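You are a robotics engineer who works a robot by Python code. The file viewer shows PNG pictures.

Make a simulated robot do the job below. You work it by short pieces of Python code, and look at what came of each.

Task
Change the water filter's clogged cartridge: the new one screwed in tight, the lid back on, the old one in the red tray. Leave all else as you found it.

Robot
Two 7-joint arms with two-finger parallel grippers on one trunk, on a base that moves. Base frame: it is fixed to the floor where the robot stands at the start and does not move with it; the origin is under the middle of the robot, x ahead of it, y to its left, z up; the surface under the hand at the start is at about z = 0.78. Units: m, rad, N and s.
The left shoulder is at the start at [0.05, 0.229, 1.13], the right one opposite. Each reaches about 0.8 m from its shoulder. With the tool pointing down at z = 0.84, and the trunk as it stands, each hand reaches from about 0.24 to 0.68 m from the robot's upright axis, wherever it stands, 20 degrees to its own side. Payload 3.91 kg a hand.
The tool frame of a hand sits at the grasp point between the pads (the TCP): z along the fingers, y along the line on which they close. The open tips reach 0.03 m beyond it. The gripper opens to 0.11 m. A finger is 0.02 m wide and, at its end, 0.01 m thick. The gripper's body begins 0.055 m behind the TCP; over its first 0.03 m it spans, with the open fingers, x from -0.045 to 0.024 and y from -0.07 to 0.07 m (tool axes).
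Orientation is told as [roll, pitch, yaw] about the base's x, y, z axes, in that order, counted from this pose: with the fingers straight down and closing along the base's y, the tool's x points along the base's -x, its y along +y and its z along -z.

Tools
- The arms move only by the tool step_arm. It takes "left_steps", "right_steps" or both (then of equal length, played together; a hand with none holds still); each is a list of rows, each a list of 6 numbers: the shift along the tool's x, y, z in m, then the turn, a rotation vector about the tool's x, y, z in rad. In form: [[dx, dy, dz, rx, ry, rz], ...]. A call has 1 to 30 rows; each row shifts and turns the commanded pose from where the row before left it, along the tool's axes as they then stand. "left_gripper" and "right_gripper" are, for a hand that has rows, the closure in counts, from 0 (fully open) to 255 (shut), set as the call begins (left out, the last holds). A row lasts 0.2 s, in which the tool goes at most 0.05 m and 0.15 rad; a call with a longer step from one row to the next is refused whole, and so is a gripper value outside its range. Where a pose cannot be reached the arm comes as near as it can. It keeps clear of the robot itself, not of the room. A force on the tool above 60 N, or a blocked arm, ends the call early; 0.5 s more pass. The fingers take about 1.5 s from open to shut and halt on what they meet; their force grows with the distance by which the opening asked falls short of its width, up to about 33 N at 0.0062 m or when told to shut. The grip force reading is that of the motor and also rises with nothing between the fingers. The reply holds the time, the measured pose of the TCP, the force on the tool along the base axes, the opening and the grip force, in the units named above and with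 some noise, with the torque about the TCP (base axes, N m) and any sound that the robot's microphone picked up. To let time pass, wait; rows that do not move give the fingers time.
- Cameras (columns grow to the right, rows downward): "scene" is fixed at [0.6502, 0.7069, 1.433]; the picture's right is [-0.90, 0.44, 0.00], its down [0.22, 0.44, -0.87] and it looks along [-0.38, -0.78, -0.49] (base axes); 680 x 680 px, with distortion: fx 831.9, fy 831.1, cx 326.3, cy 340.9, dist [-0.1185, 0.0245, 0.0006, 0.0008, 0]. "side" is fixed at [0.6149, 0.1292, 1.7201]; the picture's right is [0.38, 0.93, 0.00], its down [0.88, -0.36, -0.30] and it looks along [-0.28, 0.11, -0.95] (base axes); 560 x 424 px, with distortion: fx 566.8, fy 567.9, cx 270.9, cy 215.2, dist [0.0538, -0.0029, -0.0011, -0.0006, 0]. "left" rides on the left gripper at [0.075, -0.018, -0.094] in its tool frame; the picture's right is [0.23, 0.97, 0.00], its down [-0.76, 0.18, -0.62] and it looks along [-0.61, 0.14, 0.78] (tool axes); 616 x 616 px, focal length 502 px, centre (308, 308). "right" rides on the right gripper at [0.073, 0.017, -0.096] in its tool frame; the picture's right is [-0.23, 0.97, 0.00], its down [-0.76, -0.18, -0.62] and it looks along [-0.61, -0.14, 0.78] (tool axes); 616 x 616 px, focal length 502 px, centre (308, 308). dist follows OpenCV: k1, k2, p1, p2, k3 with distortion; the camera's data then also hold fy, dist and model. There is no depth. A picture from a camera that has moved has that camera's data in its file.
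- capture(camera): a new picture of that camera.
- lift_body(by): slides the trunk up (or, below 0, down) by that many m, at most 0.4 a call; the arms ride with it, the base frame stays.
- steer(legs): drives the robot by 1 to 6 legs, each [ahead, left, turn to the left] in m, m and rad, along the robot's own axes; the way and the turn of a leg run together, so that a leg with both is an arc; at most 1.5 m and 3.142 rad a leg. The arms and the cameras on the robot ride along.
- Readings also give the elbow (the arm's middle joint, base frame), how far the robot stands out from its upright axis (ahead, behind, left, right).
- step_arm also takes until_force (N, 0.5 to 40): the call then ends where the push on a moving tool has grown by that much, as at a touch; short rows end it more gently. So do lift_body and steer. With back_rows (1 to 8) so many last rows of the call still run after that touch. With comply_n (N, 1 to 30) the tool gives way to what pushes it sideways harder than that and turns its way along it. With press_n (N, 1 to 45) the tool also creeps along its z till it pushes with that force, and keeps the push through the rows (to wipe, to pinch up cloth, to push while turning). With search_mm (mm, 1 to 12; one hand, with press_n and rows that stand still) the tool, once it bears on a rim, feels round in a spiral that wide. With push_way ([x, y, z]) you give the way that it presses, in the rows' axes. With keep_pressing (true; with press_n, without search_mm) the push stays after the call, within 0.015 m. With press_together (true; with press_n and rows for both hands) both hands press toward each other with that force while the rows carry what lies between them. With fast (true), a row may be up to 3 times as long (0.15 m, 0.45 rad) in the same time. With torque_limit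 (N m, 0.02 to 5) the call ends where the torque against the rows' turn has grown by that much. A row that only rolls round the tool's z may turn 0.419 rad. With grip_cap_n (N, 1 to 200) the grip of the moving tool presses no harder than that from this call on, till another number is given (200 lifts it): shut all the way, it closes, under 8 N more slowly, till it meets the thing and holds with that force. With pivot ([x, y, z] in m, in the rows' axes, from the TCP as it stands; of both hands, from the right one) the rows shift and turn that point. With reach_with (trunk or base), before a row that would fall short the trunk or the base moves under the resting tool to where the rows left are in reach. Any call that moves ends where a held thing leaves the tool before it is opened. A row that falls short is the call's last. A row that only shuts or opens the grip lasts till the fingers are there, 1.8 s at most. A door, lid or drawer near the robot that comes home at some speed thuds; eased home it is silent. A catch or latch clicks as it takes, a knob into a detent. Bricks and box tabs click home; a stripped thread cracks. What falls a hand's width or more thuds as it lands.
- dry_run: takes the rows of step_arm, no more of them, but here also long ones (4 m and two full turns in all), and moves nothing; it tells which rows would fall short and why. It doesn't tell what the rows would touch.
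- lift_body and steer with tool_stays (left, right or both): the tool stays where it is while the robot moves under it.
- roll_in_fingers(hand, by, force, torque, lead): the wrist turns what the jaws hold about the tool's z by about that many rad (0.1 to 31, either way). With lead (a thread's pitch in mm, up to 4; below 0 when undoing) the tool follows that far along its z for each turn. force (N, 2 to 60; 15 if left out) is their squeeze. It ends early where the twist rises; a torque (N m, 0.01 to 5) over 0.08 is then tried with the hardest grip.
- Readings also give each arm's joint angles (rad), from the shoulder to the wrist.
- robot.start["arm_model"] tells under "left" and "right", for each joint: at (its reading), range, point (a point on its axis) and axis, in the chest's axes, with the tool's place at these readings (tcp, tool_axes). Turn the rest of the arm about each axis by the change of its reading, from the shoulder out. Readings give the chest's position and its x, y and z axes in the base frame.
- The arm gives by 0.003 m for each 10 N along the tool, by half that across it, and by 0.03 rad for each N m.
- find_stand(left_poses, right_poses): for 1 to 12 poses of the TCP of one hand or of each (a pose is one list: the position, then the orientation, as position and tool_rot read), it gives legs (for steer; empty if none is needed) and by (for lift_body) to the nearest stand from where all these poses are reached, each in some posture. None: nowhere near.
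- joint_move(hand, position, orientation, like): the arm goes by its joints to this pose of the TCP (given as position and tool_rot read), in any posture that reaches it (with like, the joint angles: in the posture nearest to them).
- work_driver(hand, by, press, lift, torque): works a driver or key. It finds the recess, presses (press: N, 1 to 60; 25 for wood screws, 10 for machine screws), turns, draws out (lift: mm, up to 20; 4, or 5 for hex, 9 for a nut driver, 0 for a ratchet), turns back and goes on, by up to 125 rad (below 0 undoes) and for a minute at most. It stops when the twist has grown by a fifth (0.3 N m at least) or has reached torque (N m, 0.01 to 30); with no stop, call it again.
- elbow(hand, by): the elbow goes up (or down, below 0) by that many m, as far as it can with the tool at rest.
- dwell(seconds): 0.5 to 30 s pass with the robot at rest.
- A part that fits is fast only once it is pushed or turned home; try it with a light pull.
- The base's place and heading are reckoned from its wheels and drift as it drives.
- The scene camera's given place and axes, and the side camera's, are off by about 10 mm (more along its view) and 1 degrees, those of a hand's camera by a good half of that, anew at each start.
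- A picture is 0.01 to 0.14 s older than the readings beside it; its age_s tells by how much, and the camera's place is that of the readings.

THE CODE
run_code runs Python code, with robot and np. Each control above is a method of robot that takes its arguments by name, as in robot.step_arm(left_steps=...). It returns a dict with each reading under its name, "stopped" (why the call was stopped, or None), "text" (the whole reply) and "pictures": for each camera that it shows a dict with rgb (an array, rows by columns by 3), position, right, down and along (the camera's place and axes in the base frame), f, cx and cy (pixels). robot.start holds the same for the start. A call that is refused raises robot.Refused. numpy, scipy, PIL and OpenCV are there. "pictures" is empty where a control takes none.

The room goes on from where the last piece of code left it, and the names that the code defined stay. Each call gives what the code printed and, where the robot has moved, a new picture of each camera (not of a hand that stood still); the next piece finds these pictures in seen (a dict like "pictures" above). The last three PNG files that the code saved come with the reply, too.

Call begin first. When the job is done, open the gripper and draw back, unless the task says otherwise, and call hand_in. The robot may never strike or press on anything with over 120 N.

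Request:
begin()

```text
The code runs in /workdir/runs/start0.
time: 0.0
left_position: [0.3009, 0.3401, 1.0827]
left_tool_rot: [-0.002, 0.0, -0.001]
left_force: [0.1, 0.7, -0.4]
left_moment: [-0.02, 0.01, -0.01]
left_gripper_width: 0.1099
left_grip_force: 0.0
left_joint angles: [0.094, 1.934, 0.264, 2.211, 2.075, -1.627, 0.686]
left_elbow: [0.057, 0.5161, 1.2464]
right_position: [0.4165, 0.0101, 1.1923]
right_tool_rot: [0.0, 0.001, 0.0]
right_force: [0.0, -0.4, -0.4]
right_moment: [-0.01, 0.0, -0.01]
right_gripper_width: 0.1102
right_grip_force: 0.1
right_joint angles: [2.0, 0.14, -1.318, 1.332, -1.204, 1.951, -1.822]
right_elbow: [0.3288, -0.2534, 1.2633]
trunk travel left (down, up): [-0.35, 0.153]
robot x, y, heading: [0.0006, -0.0009, 0.007]
stands out: [0.461, 0.295, 0.59, 0.319]
chest position: [0.0013, -0.001, 1.13]
chest axes: [[1.0, 0.0, 0.0], [0.0, 1.0, 0.0], [0.0, 0.0, 1.0]]
at 0 s; pictures: scene, right, left, side
```

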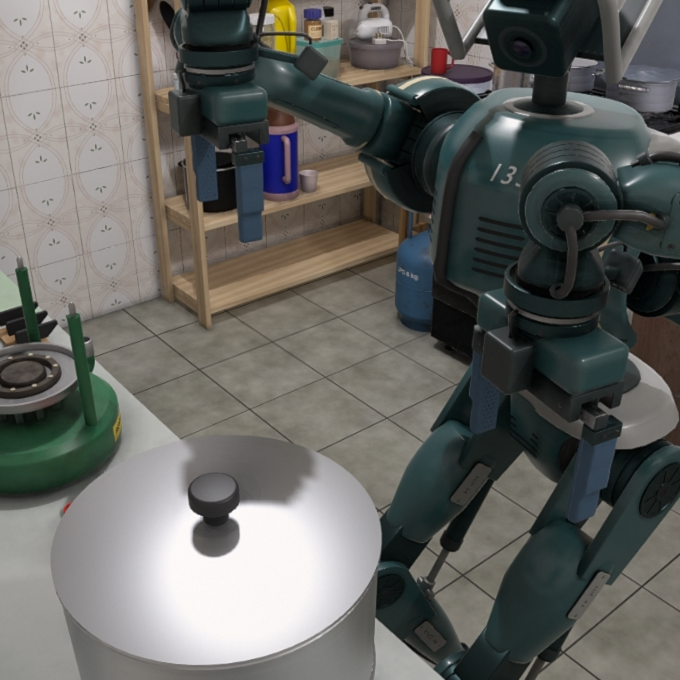

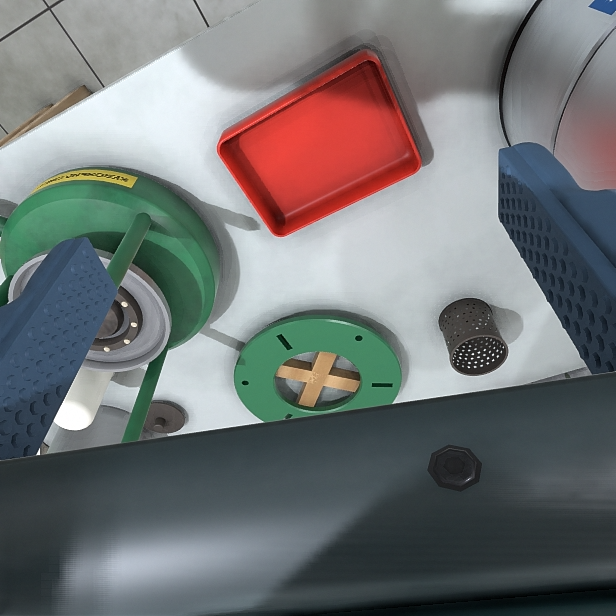

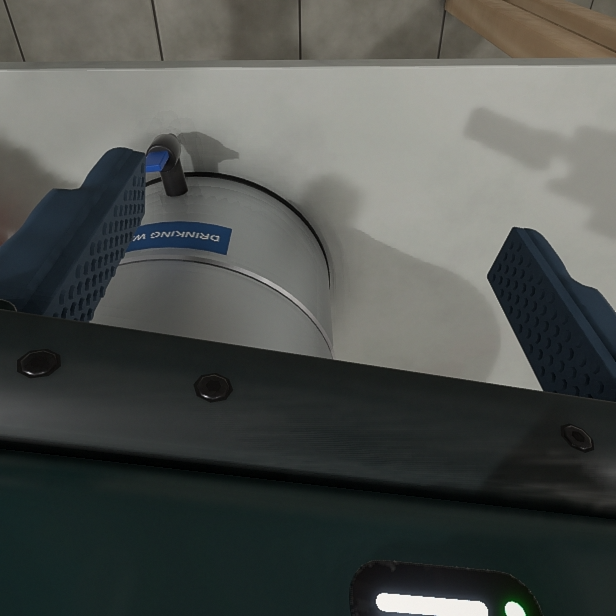

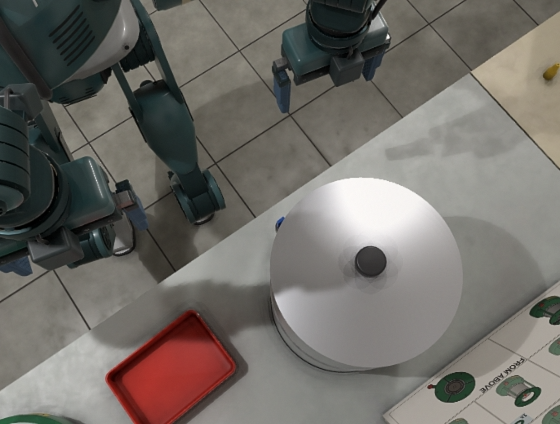

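```python
import numpy as np, cv2
from PIL import Image
print(robot.start.keys())
for k,v in robot.start['pictures'].items():
    print(k, {a:(b if a!='rgb' else b.shape) for a,b in v.items()})
print(robot.start['arm_model'])
def save(p,name,scale=2,box=None):
    im=p['rgb'] if isinstance(p,dict) else p
    if box: im=im[box[1]:box[3],box[0]:box[2]]
    im=cv2.resize(np.ascontiguousarray(im),None,fx=scale,fy=scale,interpolation=cv2.INTER_CUBIC)
    Image.fromarray(im).save(name)
P=robot.start['pictures']
save(P['right'],'r.png');save(P['side'],'s.png');save(P['scene'],'c.png',1.7)
```

```text
dict_keys(['stopped', 'text', 'time', 'left_position', 'left_tool_rot', 'left_force', 'left_moment', 'left_gripper_width', 'left_grip_force', 'left_joint angles', 'left_elbow', 'right_position', 'right_tool_rot', 'right_force', 'right_moment', 'right_gripper_width', 'right_grip_force', 'right_joint angles', 'right_elbow', 'trunk travel left (down, up)', 'robot x, y, heading', 'stands out', 'chest position', 'chest axes', 'pictures', 'arm_model'])
scene {'position': array([0.6502, 0.7069, 1.433 ]), 'right': array([-0.8985,  0.4389,  0.    ]), 'down': array([ 0.2166,  0.4434, -0.8698]), 'along': array([-0.3817, -0.7815, -0.4935]), 'f': 831.9, 'cx': 326.3, 'cy': 340.9, 'fy': 831.1, 'dist': array([-0.1185,  0.0245,  0.0006,  0.0008,  0.    ]), 'model': 'radial', 'age_s': 0.018, 'rgb': (680, 680, 3)}
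right {'position': array([0.3446, 0.027 , 1.2873]), 'right': array([ 0.2276,  0.9737, -0.    ]), 'down': array([ 0.7614, -0.1779,  0.6233]), 'along': array([ 0.607 , -0.1419, -0.7819]), 'f': 501.6, 'cx': 308.0, 'cy': 308.0, 'age_s': 0.02, 'rgb': (616, 616, 3)}
left {'position': array([0.2237, 0.3226, 1.1773]), 'right': array([-2.271e-01,  9.739e-01, -5.000e-04]), 'down': array([0.7615, 0.1778, 0.6233]), 'along': array([ 0.6071,  0.1411, -0.782 ]), 'f': 501.6, 'cx': 308.0, 'cy': 308.0, 'age_s': 0.044, 'rgb': (616, 616, 3)}
side {'position': array([0.6149, 0.1292, 1.7201]), 'right': array([0.3789, 0.9254, 0.    ]), 'down': array([ 0.8818, -0.3611, -0.3033]), 'along': array([-0.2807,  0.1149, -0.9529]), 'f': 566.8, 'cx': 270.9, 'cy': 215.2, 'fy': 567.9, 'dist': array([ 0.0538, -0.0029, -0.0011, -0.0006,  0.    ]), 'model': 'radial', 'age_s': 0.016, 'rgb': (424, 560, 3)}
{'left': {'at': [0.09407, 1.93452, 0.26372, 2.21098, 2.07572, -1.62647, 0.68679], 'range': [[-1.15192, 2.96706], [-0.40143, 2.56563], [-2.56563, 2.56563], [0.03491, 2.51327], [-2.86234, 2.86234], [-2.00713, 2.00713], [-3.00197, 3.00197]], 'point': [[0.05, 0.1646, 0.0], [0.05, 0.229, 0.0], [0.0469, 0.3159, 0.0329], [0.0584, 0.5169, 0.1165], [0.1432, 0.47, 0.1315], [0.3008, 0.341, 0.1428], [0.3008, 0.341, 0.0878]], 'axis': [[0.0, -1.0, 0.0], [0.9956, 0.0, 0.0939], [0.0334, -0.9346, -0.3542], [0.3443, 0.3435, -0.8738], [-0.7725, 0.6326, -0.0557], [-0.6336, -0.7737, -0.0001], [-0.0001, 0.0, 1.0]], 'slides': [False, False, False, False, False, False, False], 'tcp': [0.3008, 0.341, -0.0472], 'tool_axes': [[-1.0, -0.0006, -0.0001], [-0.0006, 1.0, 0.0], [0.0001, 0.0, -1.0]]}, 'right': {'at': [1.99962, 0.1391, -1.31842, 1.33169, -1.20375, 1.9518, -1.82195], 'range': [[-1.15192, 2.96706], [-0.40143, 2.56563], [-2.56563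, 2.56563], [0.03491, 2.51327], [-2.86234, 2.86234], [-2.00713, 2.00713], [-3.00197, 3.00197]], 'point': [[0.05, -0.1646, 0.0], [0.05, -0.229, 0.0], [0.1338, -0.2419, 0.0383], [0.3296, -0.2528, 0.1333], [0.3692, -0.1738, 0.1757], [0.4163, 0.0096, 0.2517], [0.4163, 0.0096, 0.1967]], 'axis': [[0.0, -1.0, 0.0], [0.4158, 0.0, -0.9094], [0.9007, -0.1387, 0.4118], [-0.4342, -0.2473, 0.8662], [0.2311, 0.8988, 0.3724], [-0.9685, 0.2491, 0.0], [0.0002, 0.0005, -1.0]], 'slides': [False, False, False, False, False, False, False], 'tcp': [0.4164, 0.0097, 0.0617], 'tool_axes': [[-1.0, 0.0005, -0.0002], [0.0005, 1.0, 0.0005], [0.0002, 0.0005, -1.0]]}}
at 0 s; pictures: r.png, s.png, c.png
```

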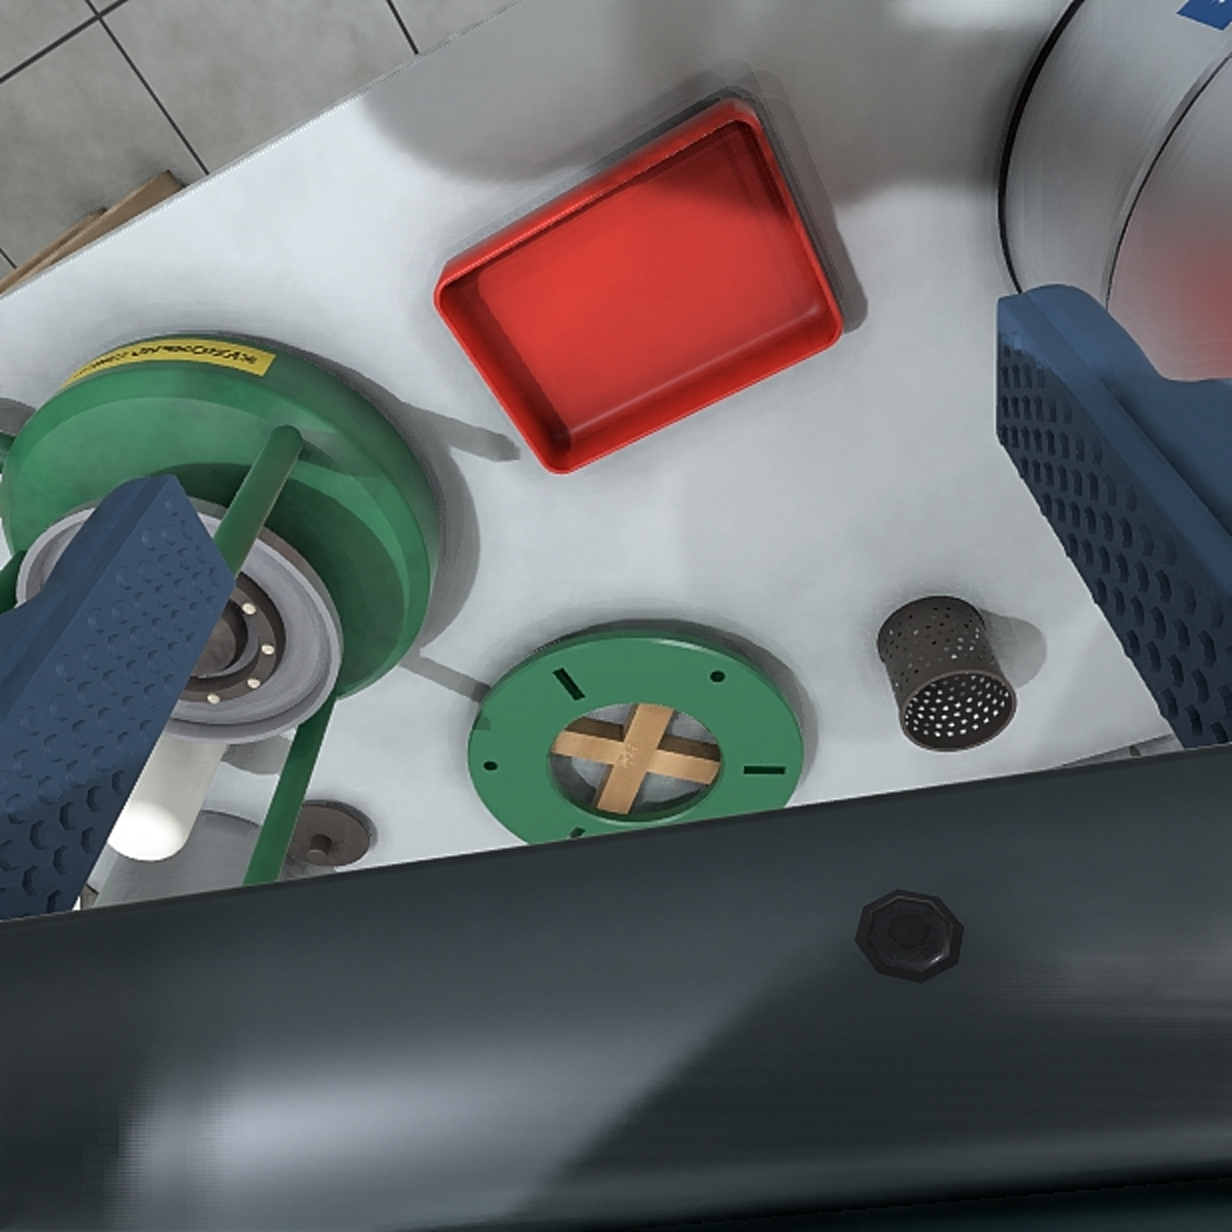

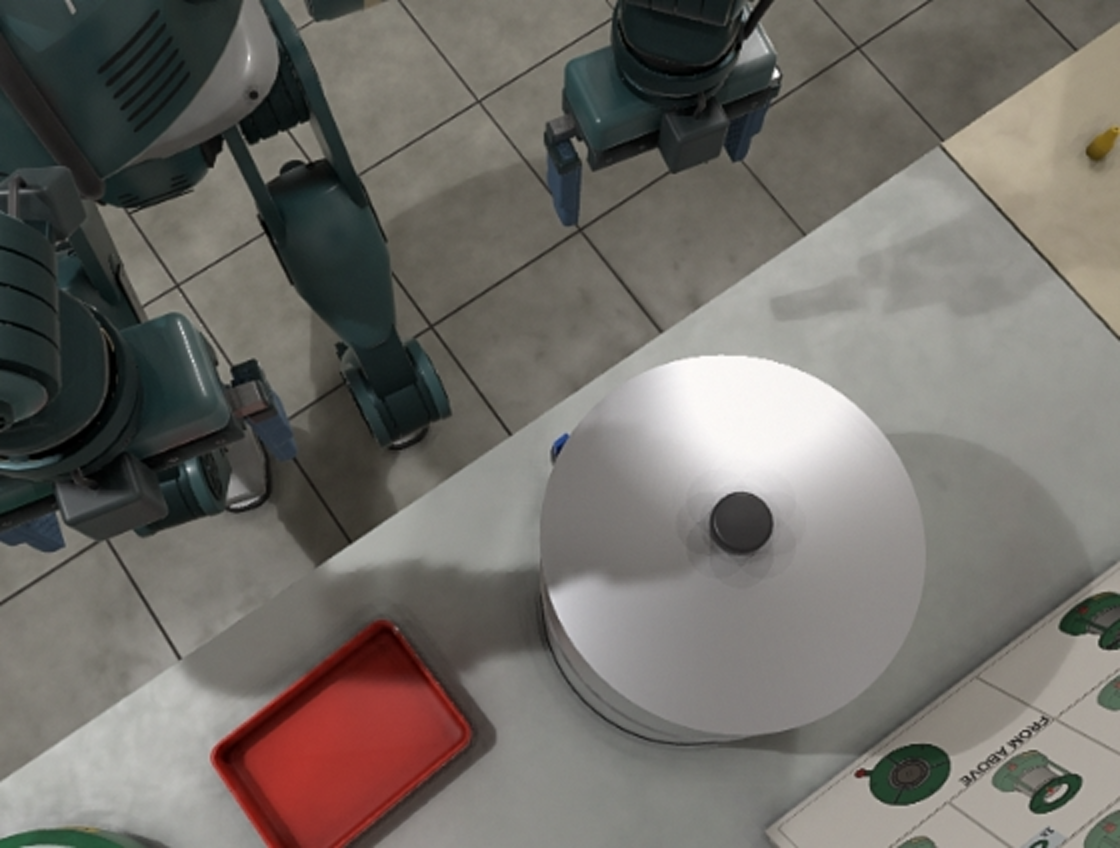

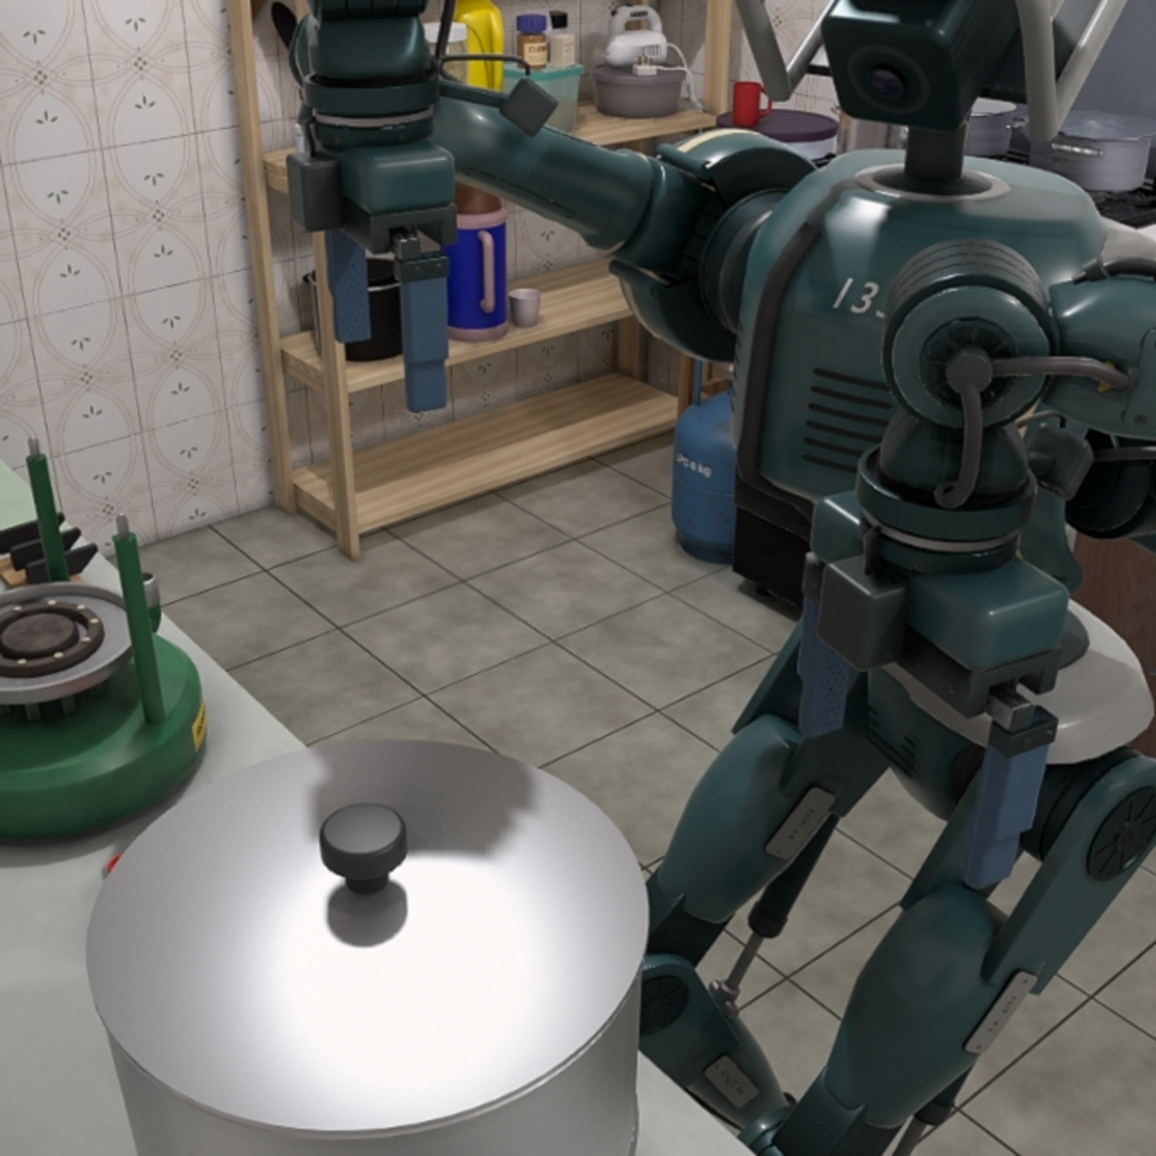

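```python
from scipy.spatial.transform import Rotation as Rot
R0=np.diag([-1.,1,-1])
def rpy2R(r): return Rot.from_euler('xyz',r).as_matrix()@R0
def R2rpy(R): return Rot.from_matrix(R@R0.T).as_euler('xyz')
def ray(p,u,v):
    if 'dist' in p and p.get('dist') is not None:
        K=np.array([[p['f'],0,p['cx']],[0,p.get('fy',p['f']),p['cy']],[0,0,1]])
        x,y=cv2.undistortPoints(np.array([[[u,v]]],float),K,np.array(p['dist'],float))[0,0]
    else:
        x=(u-p['cx'])/p['f'];y=(v-p['cy'])/p['f']
    d=np.array(p['along'])+x*np.array(p['right'])+y*np.array(p['down'])
    return np.array(p['position'],float),d/np.linalg.norm(d)
def onz(p,u,v,z):
    o,d=ray(p,u,v); return o+d*(z-o[2])/d[2]
def proj(p,X):
    X=np.atleast_2d(X)-np.array(p['position'])
    c=np.stack([X@p['right'],X@p['down'],X@p['along']],1)
    K=np.array([[p['f'],0,p['cx']],[0,p.get('fy',p['f']),p['cy']],[0,0,1]])
    dist=np.array(p['dist'],float) if p.get('dist') is not None else np.zeros(5)
    return cv2.projectPoints(c,np.zeros(3),np.zeros(3),K,dist)[0][:,0]
def tri(obs):
    A=np.zeros((3,3));b=np.zeros(3);rs=[]
    for p,u,v in obs:
        o,d=ray(p,u,v);M=np.eye(3)-np.outer(d,d);A+=M;b+=M@o;rs.append((o,d))
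    X=np.linalg.solve(A,b)
    return X,[round(float(np.linalg.norm(np.cross(X-o,d))),4) for o,d in rs]
np.set_printoptions(precision=4,suppress=True)
print('knob',tri([(P['scene'],214,489),(P['side'],371,261)]))
for n,uv in dict(tray1=(218,147),tray2=(370,49),tray3=(421,167),tray4=(280,237),edge1=(0,148),edge2=(255,3),cart_top=(74,415),disc=(165,416),ring=(318,377),perf=(466,325),stove=(110,270)).items():
    print(n,onz(P['right'],*uv,0.8),onz(P['right'],*uv,0.78))
for uv in [(0,68),(600,62),(200,172),(330,280)]: print(onz(P['left'],*uv,0.78))
for uv in [(0,388),(470,74),(559,168),(384,415),(559,282),(106,378),(193,311),(237,368)]: print(uv,onz(P['side'],*uv,0.78))
```

```text
knob (array([0.5255, 0.2917, 1.0793]), [0.0043, 0.0043])
tray1 [ 0.5043 -0.1018  0.8   ] [ 0.5108 -0.1071  0.78  ]
tray2 [0.4514 0.058  0.8   ] [0.4558 0.0593 0.78  ]
tray3 [0.5708 0.0919 0.8   ] [0.5801 0.0946 0.78  ]
tray4 [ 0.6171 -0.0688  0.8   ] [ 0.6283 -0.0727  0.78  ]
edge1 [ 0.4561 -0.3124  0.8   ] [ 0.4607 -0.3263  0.78  ]
edge2 [ 0.395  -0.0303  0.8   ] [ 0.397  -0.0327  0.78  ]
cart_top [ 0.8426 -0.4491  0.8   ] [ 0.8631 -0.4687  0.78  ]
disc [ 0.8758 -0.3174  0.8   ] [ 0.8976 -0.3316  0.78  ]
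ring [ 0.846  -0.0759  0.8   ] [ 0.8666 -0.0801  0.78  ]
perf [0.7959 0.1287 0.8   ] [0.8144 0.1329 0.78  ]
stove [ 0.6146 -0.2744  0.8   ] [ 0.6257 -0.2867  0.78  ]
[0.3643 0.1232 0.78  ]
[0.2607 0.5493 0.78  ]
[0.4115 0.2738 0.78  ]
[0.4935 0.4072 0.78  ]
(0, 388) [ 0.4397 -0.2566  0.78  ]
(470, 74) [0.2234 0.692  0.78  ]
(559, 168) [0.4501 0.7458 0.78  ]
(384, 415) [0.7058 0.282  0.78  ]
(559, 282) [0.6264 0.6403 0.78  ]
(106, 378) [ 0.489  -0.1012  0.78  ]
(193, 311) [0.4424 0.0611 0.78  ]
(237, 368) [0.5542 0.0955 0.78  ]
at 0 s; pictures: none, as the robot has not moved
```

```python
last=dict(robot.start)
def upd(r):
    global last
    last={**last,**r}; return r
def pose(h): return np.array(last[h+'_position'],float), rpy2R(last[h+'_tool_rot'])
def mkrows(p0,Ra,p1,Rb,step=0.04,astep=0.12,n=None):
    rv=Rot.from_matrix(Ra.T@Rb).as_rotvec()
    if n is None: n=int(max(1,np.ceil(np.linalg.norm(p1-p0)/step),np.ceil(np.linalg.norm(rv)/astep)))
    rows=[];R=Ra.copy();dR=Rot.from_rotvec(rv/n).as_matrix()
    for i in range(n):
        rows.append(list(map(float,R.T@(p1-p0)/n))+list(map(float,rv/n)));R=R@dR
    return rows
def brief(r,h):
    print(h,'t',r.get('time'),'pos',r[h+'_position'],'rot',r[h+'_tool_rot'],'F',r[h+'_force'],'M',r[h+'_moment'],'w',r[h+'_gripper_width'],'gf',r[h+'_grip_force'],'stop',r['stopped'])
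def extra(r):
    skip=('time','left_','right_','trunk','robot x','stands','chest')
    for l in r['text'].split('\n'):
        if l.strip() and not l.startswith(skip): print('  >>',l)
def go(h,p=None,rpy=None,R=None,step=0.04,astep=0.12,grip=None,hold=0,quiet=False,**kw):
    p0,Ra=pose(h)
    p1=p0 if p is None else np.array(p,float)
    Rb=R if R is not None else (Ra if rpy is None else rpy2R(rpy))
    rows=mkrows(p0,Ra,p1,Rb,step,astep)+[[0.]*6]*hold
    while rows:
        a={h+'_steps':rows[:30],**kw}
        if grip is not None: a[h+'_gripper']=grip
        r=upd(robot.step_arm(**a));rows=rows[30:]
        if r['stopped']: break
    if not quiet or r['stopped']: brief(r,h);extra(r)
    return r
def dry(h,p,rpy=None,R=None):
    p0,Ra=pose(h);Rb=R if R is not None else (Ra if rpy is None else rpy2R(rpy))
    r=robot.dry_run(**{h+'_steps':mkrows(p0,Ra,np.array(p,float),Rb,0.05,0.15)[:30]})
    print(r['text'])
dry('right',[0.5,-0.25,1.25],[0,0,0])
r=go('right',[0.5,-0.25,1.25],[0,0,0])
print(r['text'])
```

```text
every row is in reach
right t 1.9 pos [0.4981, -0.2508, 1.2524] rot [0.002, 0.001, 0.001] F [0.5, -0.7, -0.5] M [0.0, 0.0, -0.03] w 0.1102 gf 0.1 stop None
  >> right joints allow a turn about the tool's z of: [5.76, -0.349]
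time: 1.9
left_position: [0.3009, 0.34, 1.0827]
left_tool_rot: [-0.002, 0.0, -0.001]
left_force: [-1.4, 0.1, -0.4]
left_moment: [0.01, -0.02, -0.01]
left_gripper_width: 0.1099
left_grip_force: 0.1
left_joint angles: [0.094, 1.934, 0.264, 2.211, 2.075, -1.627, 0.688]
left_elbow: [0.057, 0.5161, 1.2464]
right_position: [0.4981, -0.2508, 1.2524]
right_tool_rot: [0.002, 0.001, 0.001]
right_force: [0.5, -0.7, -0.5]
right_moment: [0.0, 0.0, -0.03]
right_gripper_width: 0.1102
right_grip_force: 0.1
right_joint angles: [2.306, 0.546, -1.833, 1.058, -1.079, 1.991, -2.608]
right_elbow: [0.2549, -0.3734, 1.3131]
right joints allow a turn about the tool's z of: [5.76, -0.349]
trunk travel left (down, up): [-0.35, 0.153]
robot x, y, heading: [0.0006, -0.0009, 0.007]
stands out: [0.546, 0.295, 0.59, 0.441]
chest position: [0.0014, -0.001, 1.1302]
chest axes: [[1.0, 0.0, -0.0001], [0.0, 1.0, -0.0001], [0.0001, 0.0001, 1.0]]
at 2 s; pictures: scene, right, side
```

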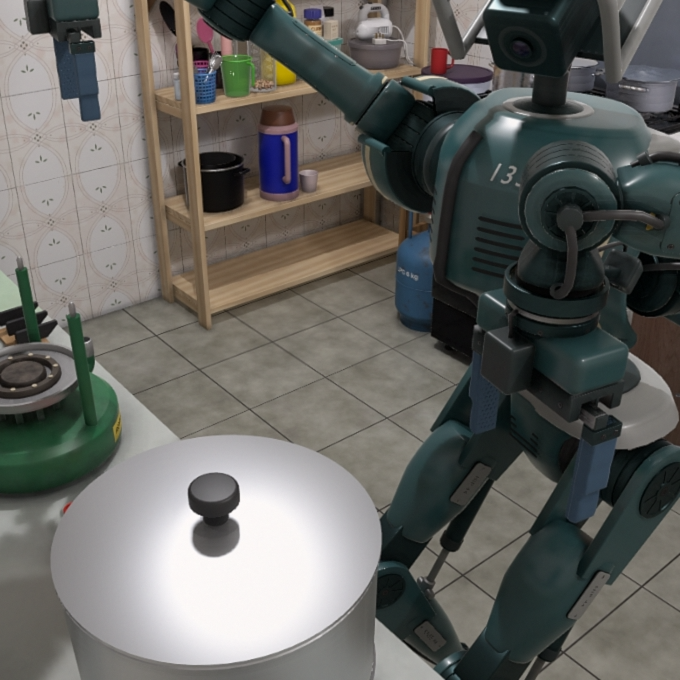

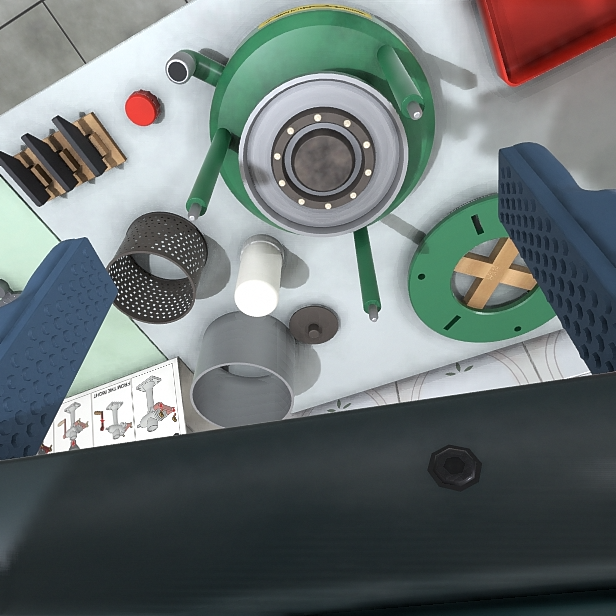

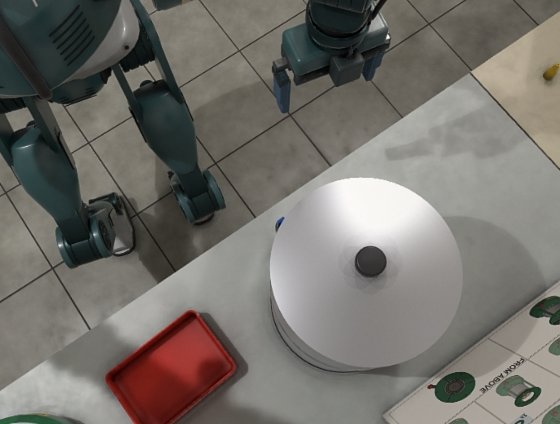

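```python
V1=seen['right']
save(V1,'r.png',5,(180,200,380,400))
save(P['right'],'r0.png',6,(30,340,200,460))
print(tri([(V1,256,298),(P['right'],74,414)]))
print(onz(V1,262,258,0.78),onz(V1,262,258,0.80))
for uv in [(295,412),(560,330),(0,112),(185,3)]: print(uv,onz(V1,*uv,0.78))
```

```text
(array([ 0.7646, -0.3767,  0.873 ]), [0.0013, 0.0013])
[ 0.7668 -0.3773  0.78  ] [ 0.7548 -0.3724  0.8   ]
(295, 412) [ 1.0819 -0.4107  0.78  ]
(560, 330) [0.9913 0.0209 0.78  ]
(0, 112) [ 0.5184 -0.6042  0.78  ]
(185, 3) [ 0.4677 -0.3673  0.78  ]
at 2 s; pictures: r.png, r0.png
```

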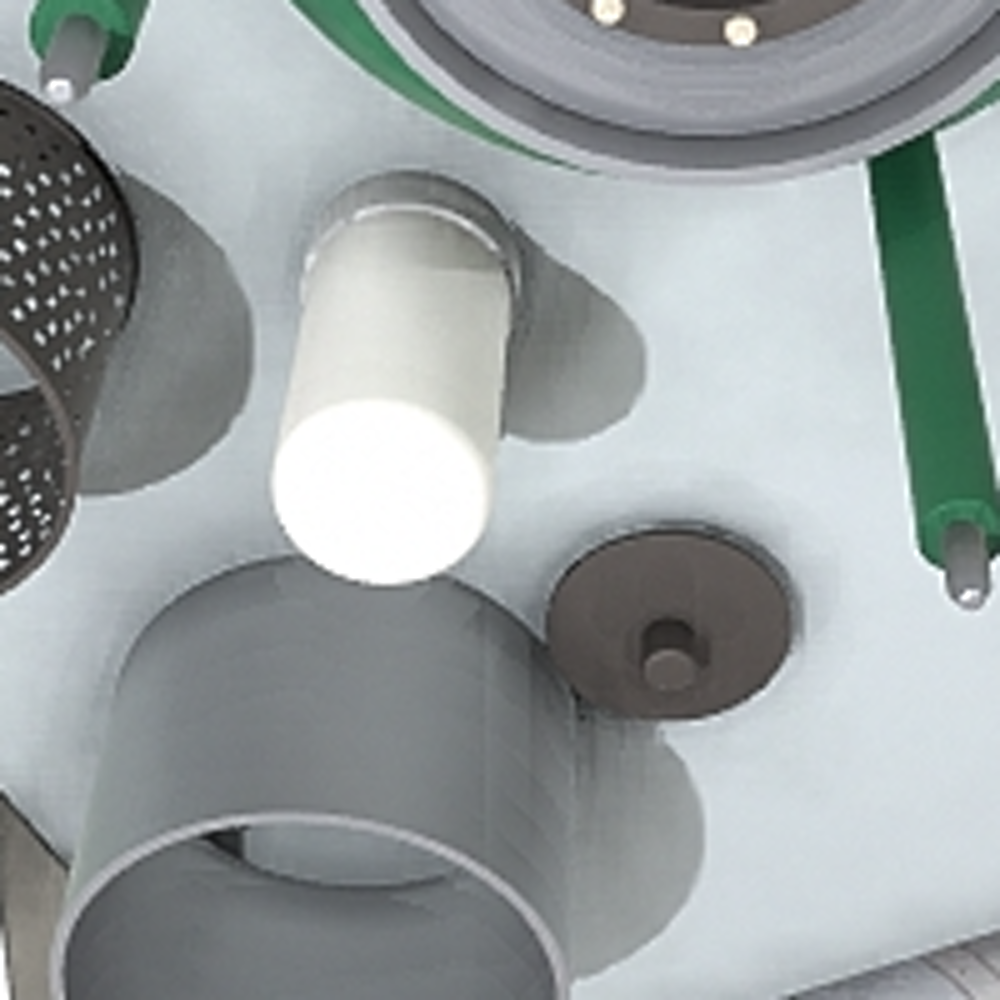

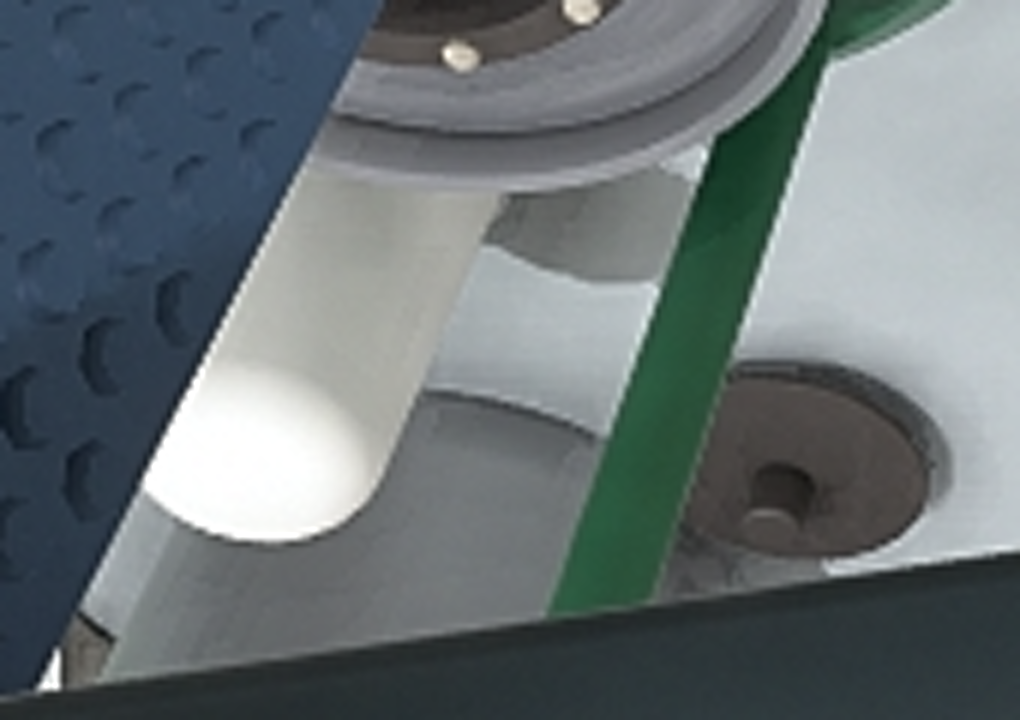

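```python
dry('left',[0.33,0.42,1.27],[0,0,0])
r=go('left',[0.33,0.42,1.27],[0,0,0])
print(r['left_joint angles'],r['left_elbow'])
```

```text
every row is in reach
left t 3.6 pos [0.3304, 0.4214, 1.2695] rot [-0.003, 0.002, -0.002] F [-0.7, 0.1, -1.0] M [0.0, -0.01, 0.04] w 0.1099 gf 0.0 stop None
  >> left joints allow a turn about the tool's z of: [3.142, -2.967]
[0.058, 2.286, 0.353, 1.504, 2.316, -1.937, 0.188] [0.0568, 0.4592, 1.3387]
at 4 s; pictures: scene, left, side
```

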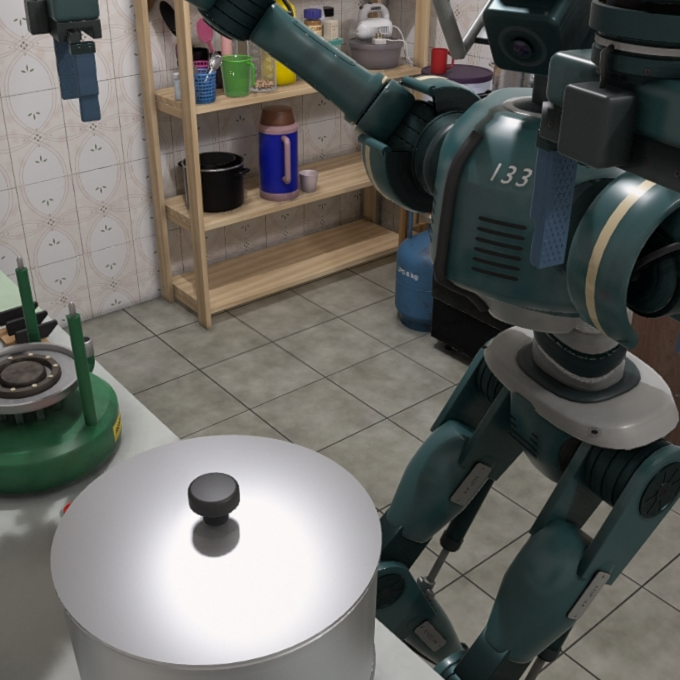

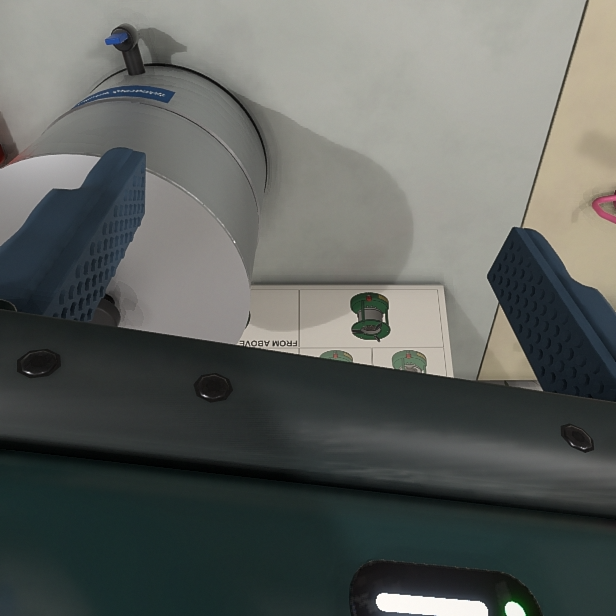

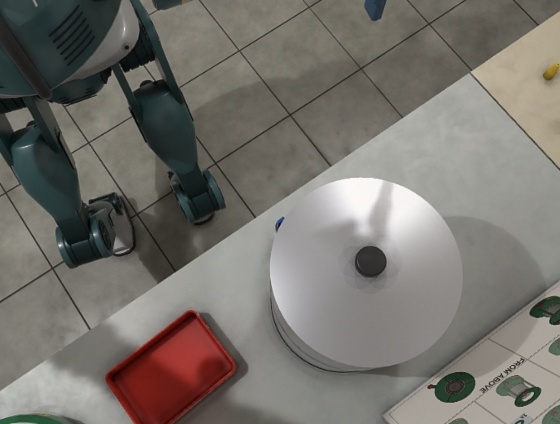

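```python
VL=[]
def snap(h):
    r=robot.capture(camera=h)
    p=r['pictures'][h] if 'pictures' in r else r
    p=dict(p);p['tp'],p['tR']=pose(h)
    return p
L1=snap('left')
r=go('left',[0.45,0.30,1.25],[0,0,0],hold=2)
L2=snap('left')
print(L2.keys())
r=go('left',[0.50,0.29,1.19],[0,0,0],hold=2)
L3=snap('left')
save(L2,'a.png',1.5);save(L3,'b.png',1.5)
```

```text
left t 5.1 pos [0.4498, 0.2997, 1.2503] rot [-0.002, 0.0, -0.001] F [-0.8, -0.3, -0.2] M [0.0, -0.01, -0.03] w 0.1099 gf 0.0 stop None
  >> left joints allow a turn about the tool's z of: [3.491, -2.618]
dict_keys(['position', 'right', 'down', 'along', 'f', 'cx', 'cy', 'age_s', 'rgb', 'tp', 'tR'])
left t 6.1 pos [0.4987, 0.2895, 1.1907] rot [0.008, -0.005, -0.002] F [0.0, 0.6, -0.3] M [-0.01, 0.0, -0.04] w 0.1099 gf 0.1 stop None
  >> left joints allow a turn about the tool's z of: [3.491, -2.618]
at 6 s; pictures: scene, left, side, a.png, b.png
```

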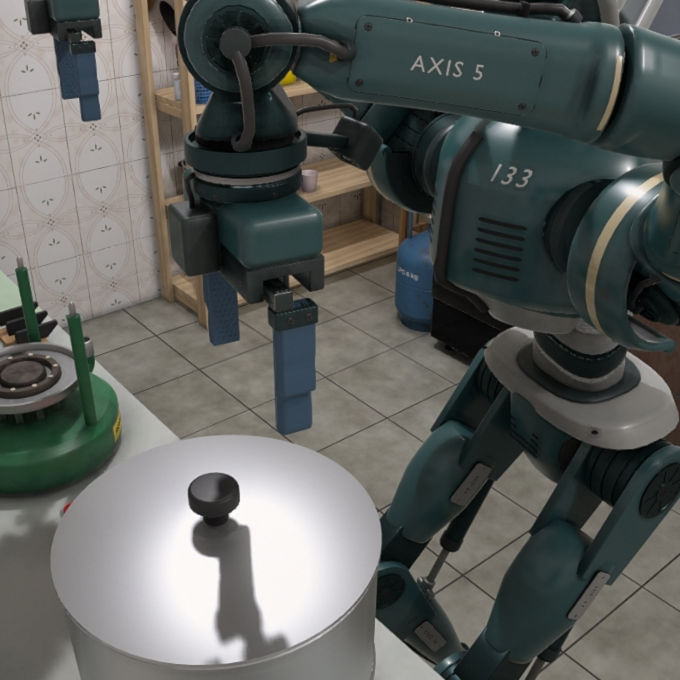

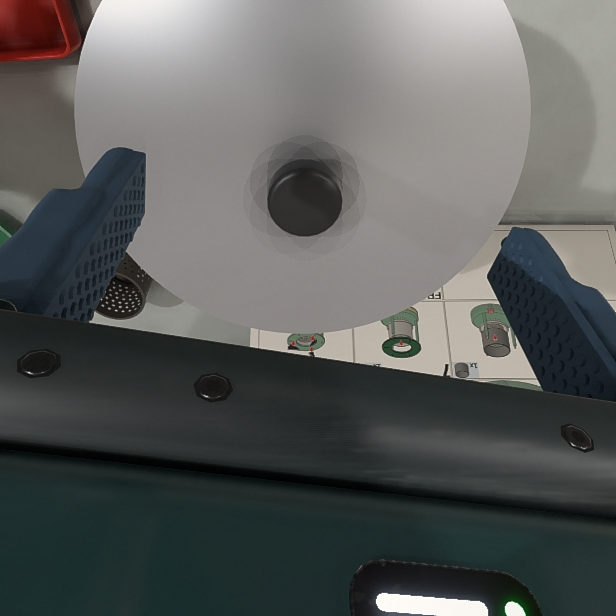

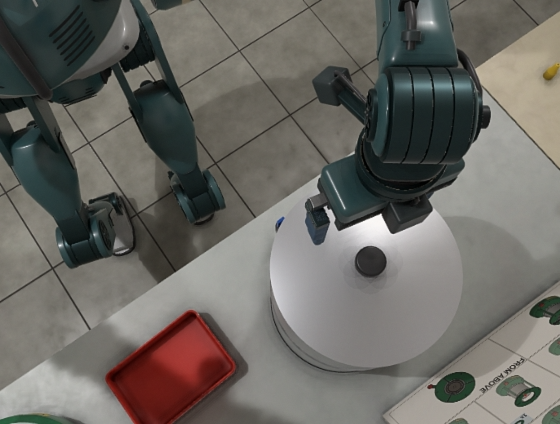

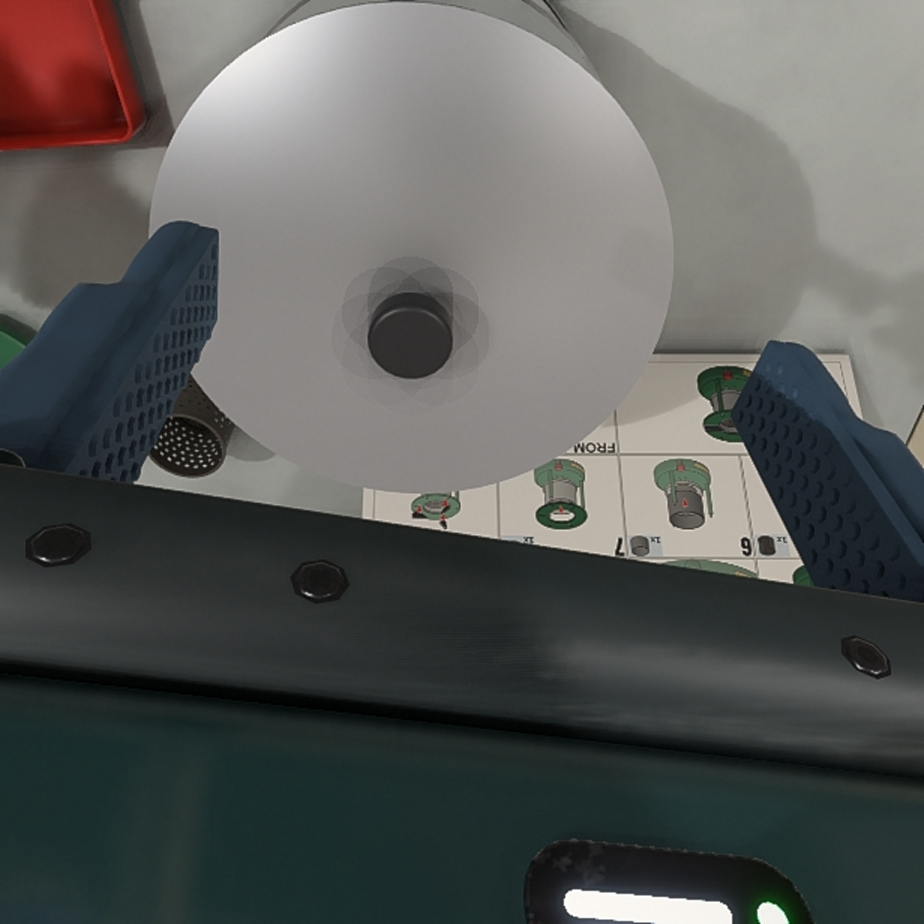

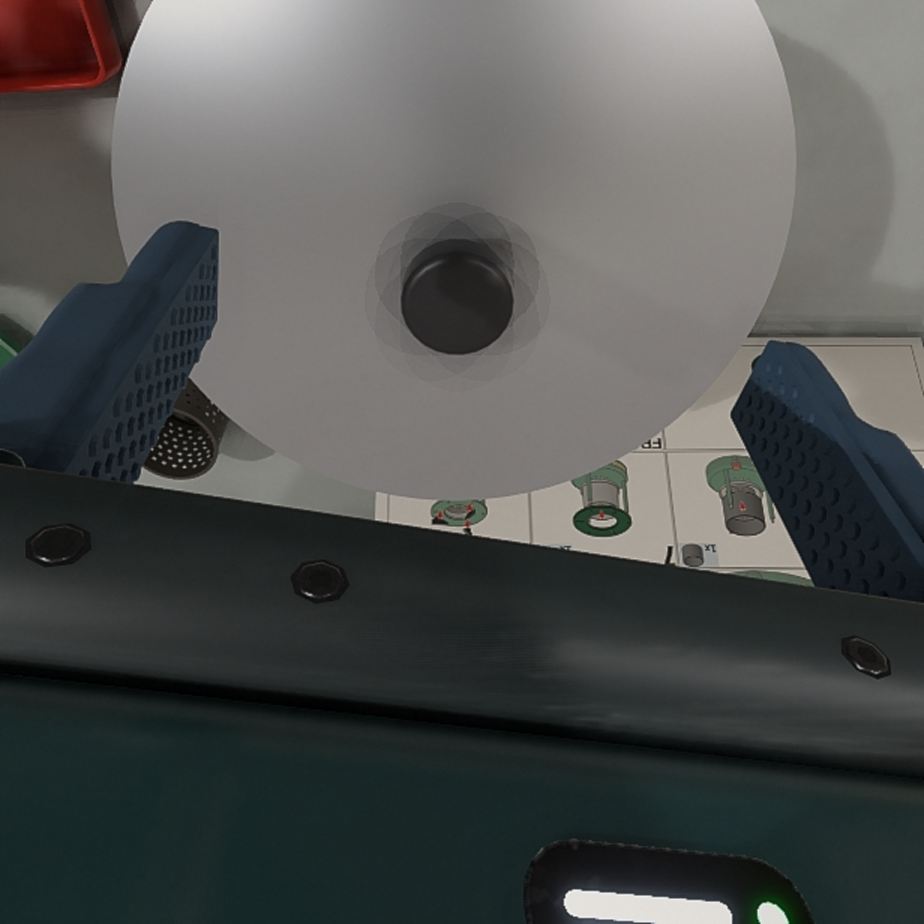

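```python
LV=[L1,L2,L3]
for p,rpy in [([0.51,0.26,1.21],[0,0,0.8]),([0.54,0.26,1.21],[0,0,1.57]),([0.50,0.31,1.22],[0,0,-0.7]),([0.52,0.32,1.21],[0,0,-1.5])]:
    dry('left',p,rpy)
    r=go('left',p,rpy,hold=2,astep=0.14)
    LV.append(snap('left'))
im=np.vstack([np.hstack([LV[3]['rgb'],LV[4]['rgb']]),np.hstack([LV[5]['rgb'],LV[6]['rgb']])])
save(im,'a.png',1)
```

```text
every row is in reach
left t 7.9 pos [0.512, 0.2604, 1.2073] rot [0.005, 0.0, 0.806] F [0.6, -0.2, -1.3] M [-0.02, -0.03, 0.0] w 0.1099 gf 0.0 stop None
  >> left joints allow a turn about the tool's z of: [4.363, -1.571]
left hand would fall short: row 4, 5, 6 (row 4: joint 2, 6 at its end (1 is at the shoulder); short by 0.006 m and 0.105 rad; another posture of the arm reaches the last pose; with reach_with the robot looks for a place from which the rows are in reach)
left t 9.1 pos [0.5243, 0.2622, 1.2106] rot [-0.002, 0.001, 1.207] F [0.1, -0.1, 0.2] M [-0.01, 0.01, -0.02] w 0.1099 gf 0.1 stop None
  >> left hand out of reach, approached as far as the arm can: row 4 (row 4: joint 2, 6 at its end (1 is at the shoulder); short by 0.006 m and 0.105 rad)
  >> left joints allow a turn about the tool's z of: [4.712, -1.222]
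every row is in reach
left t 12.3 pos [0.4987, 0.3101, 1.2204] rot [-0.006, -0.001, -0.698] F [-0.3, 1.1, 0.1] M [-0.03, -0.02, 0.0] w 0.1099 gf 0.0 stop None
  >> left joints allow a turn about the tool's z of: [2.618, -3.316]
every row is in reach
left t 14.0 pos [0.5229, 0.3201, 1.2082] rot [-0.006, 0.0, -1.503] F [-0.6, -0.1, 0.6] M [0.01, 0.01, 0.01] w 0.1099 gf 0.0 stop None
  >> left joints allow a turn about the tool's z of: [1.745, -4.189]
at 14 s; pictures: scene, left, side, a.png
```

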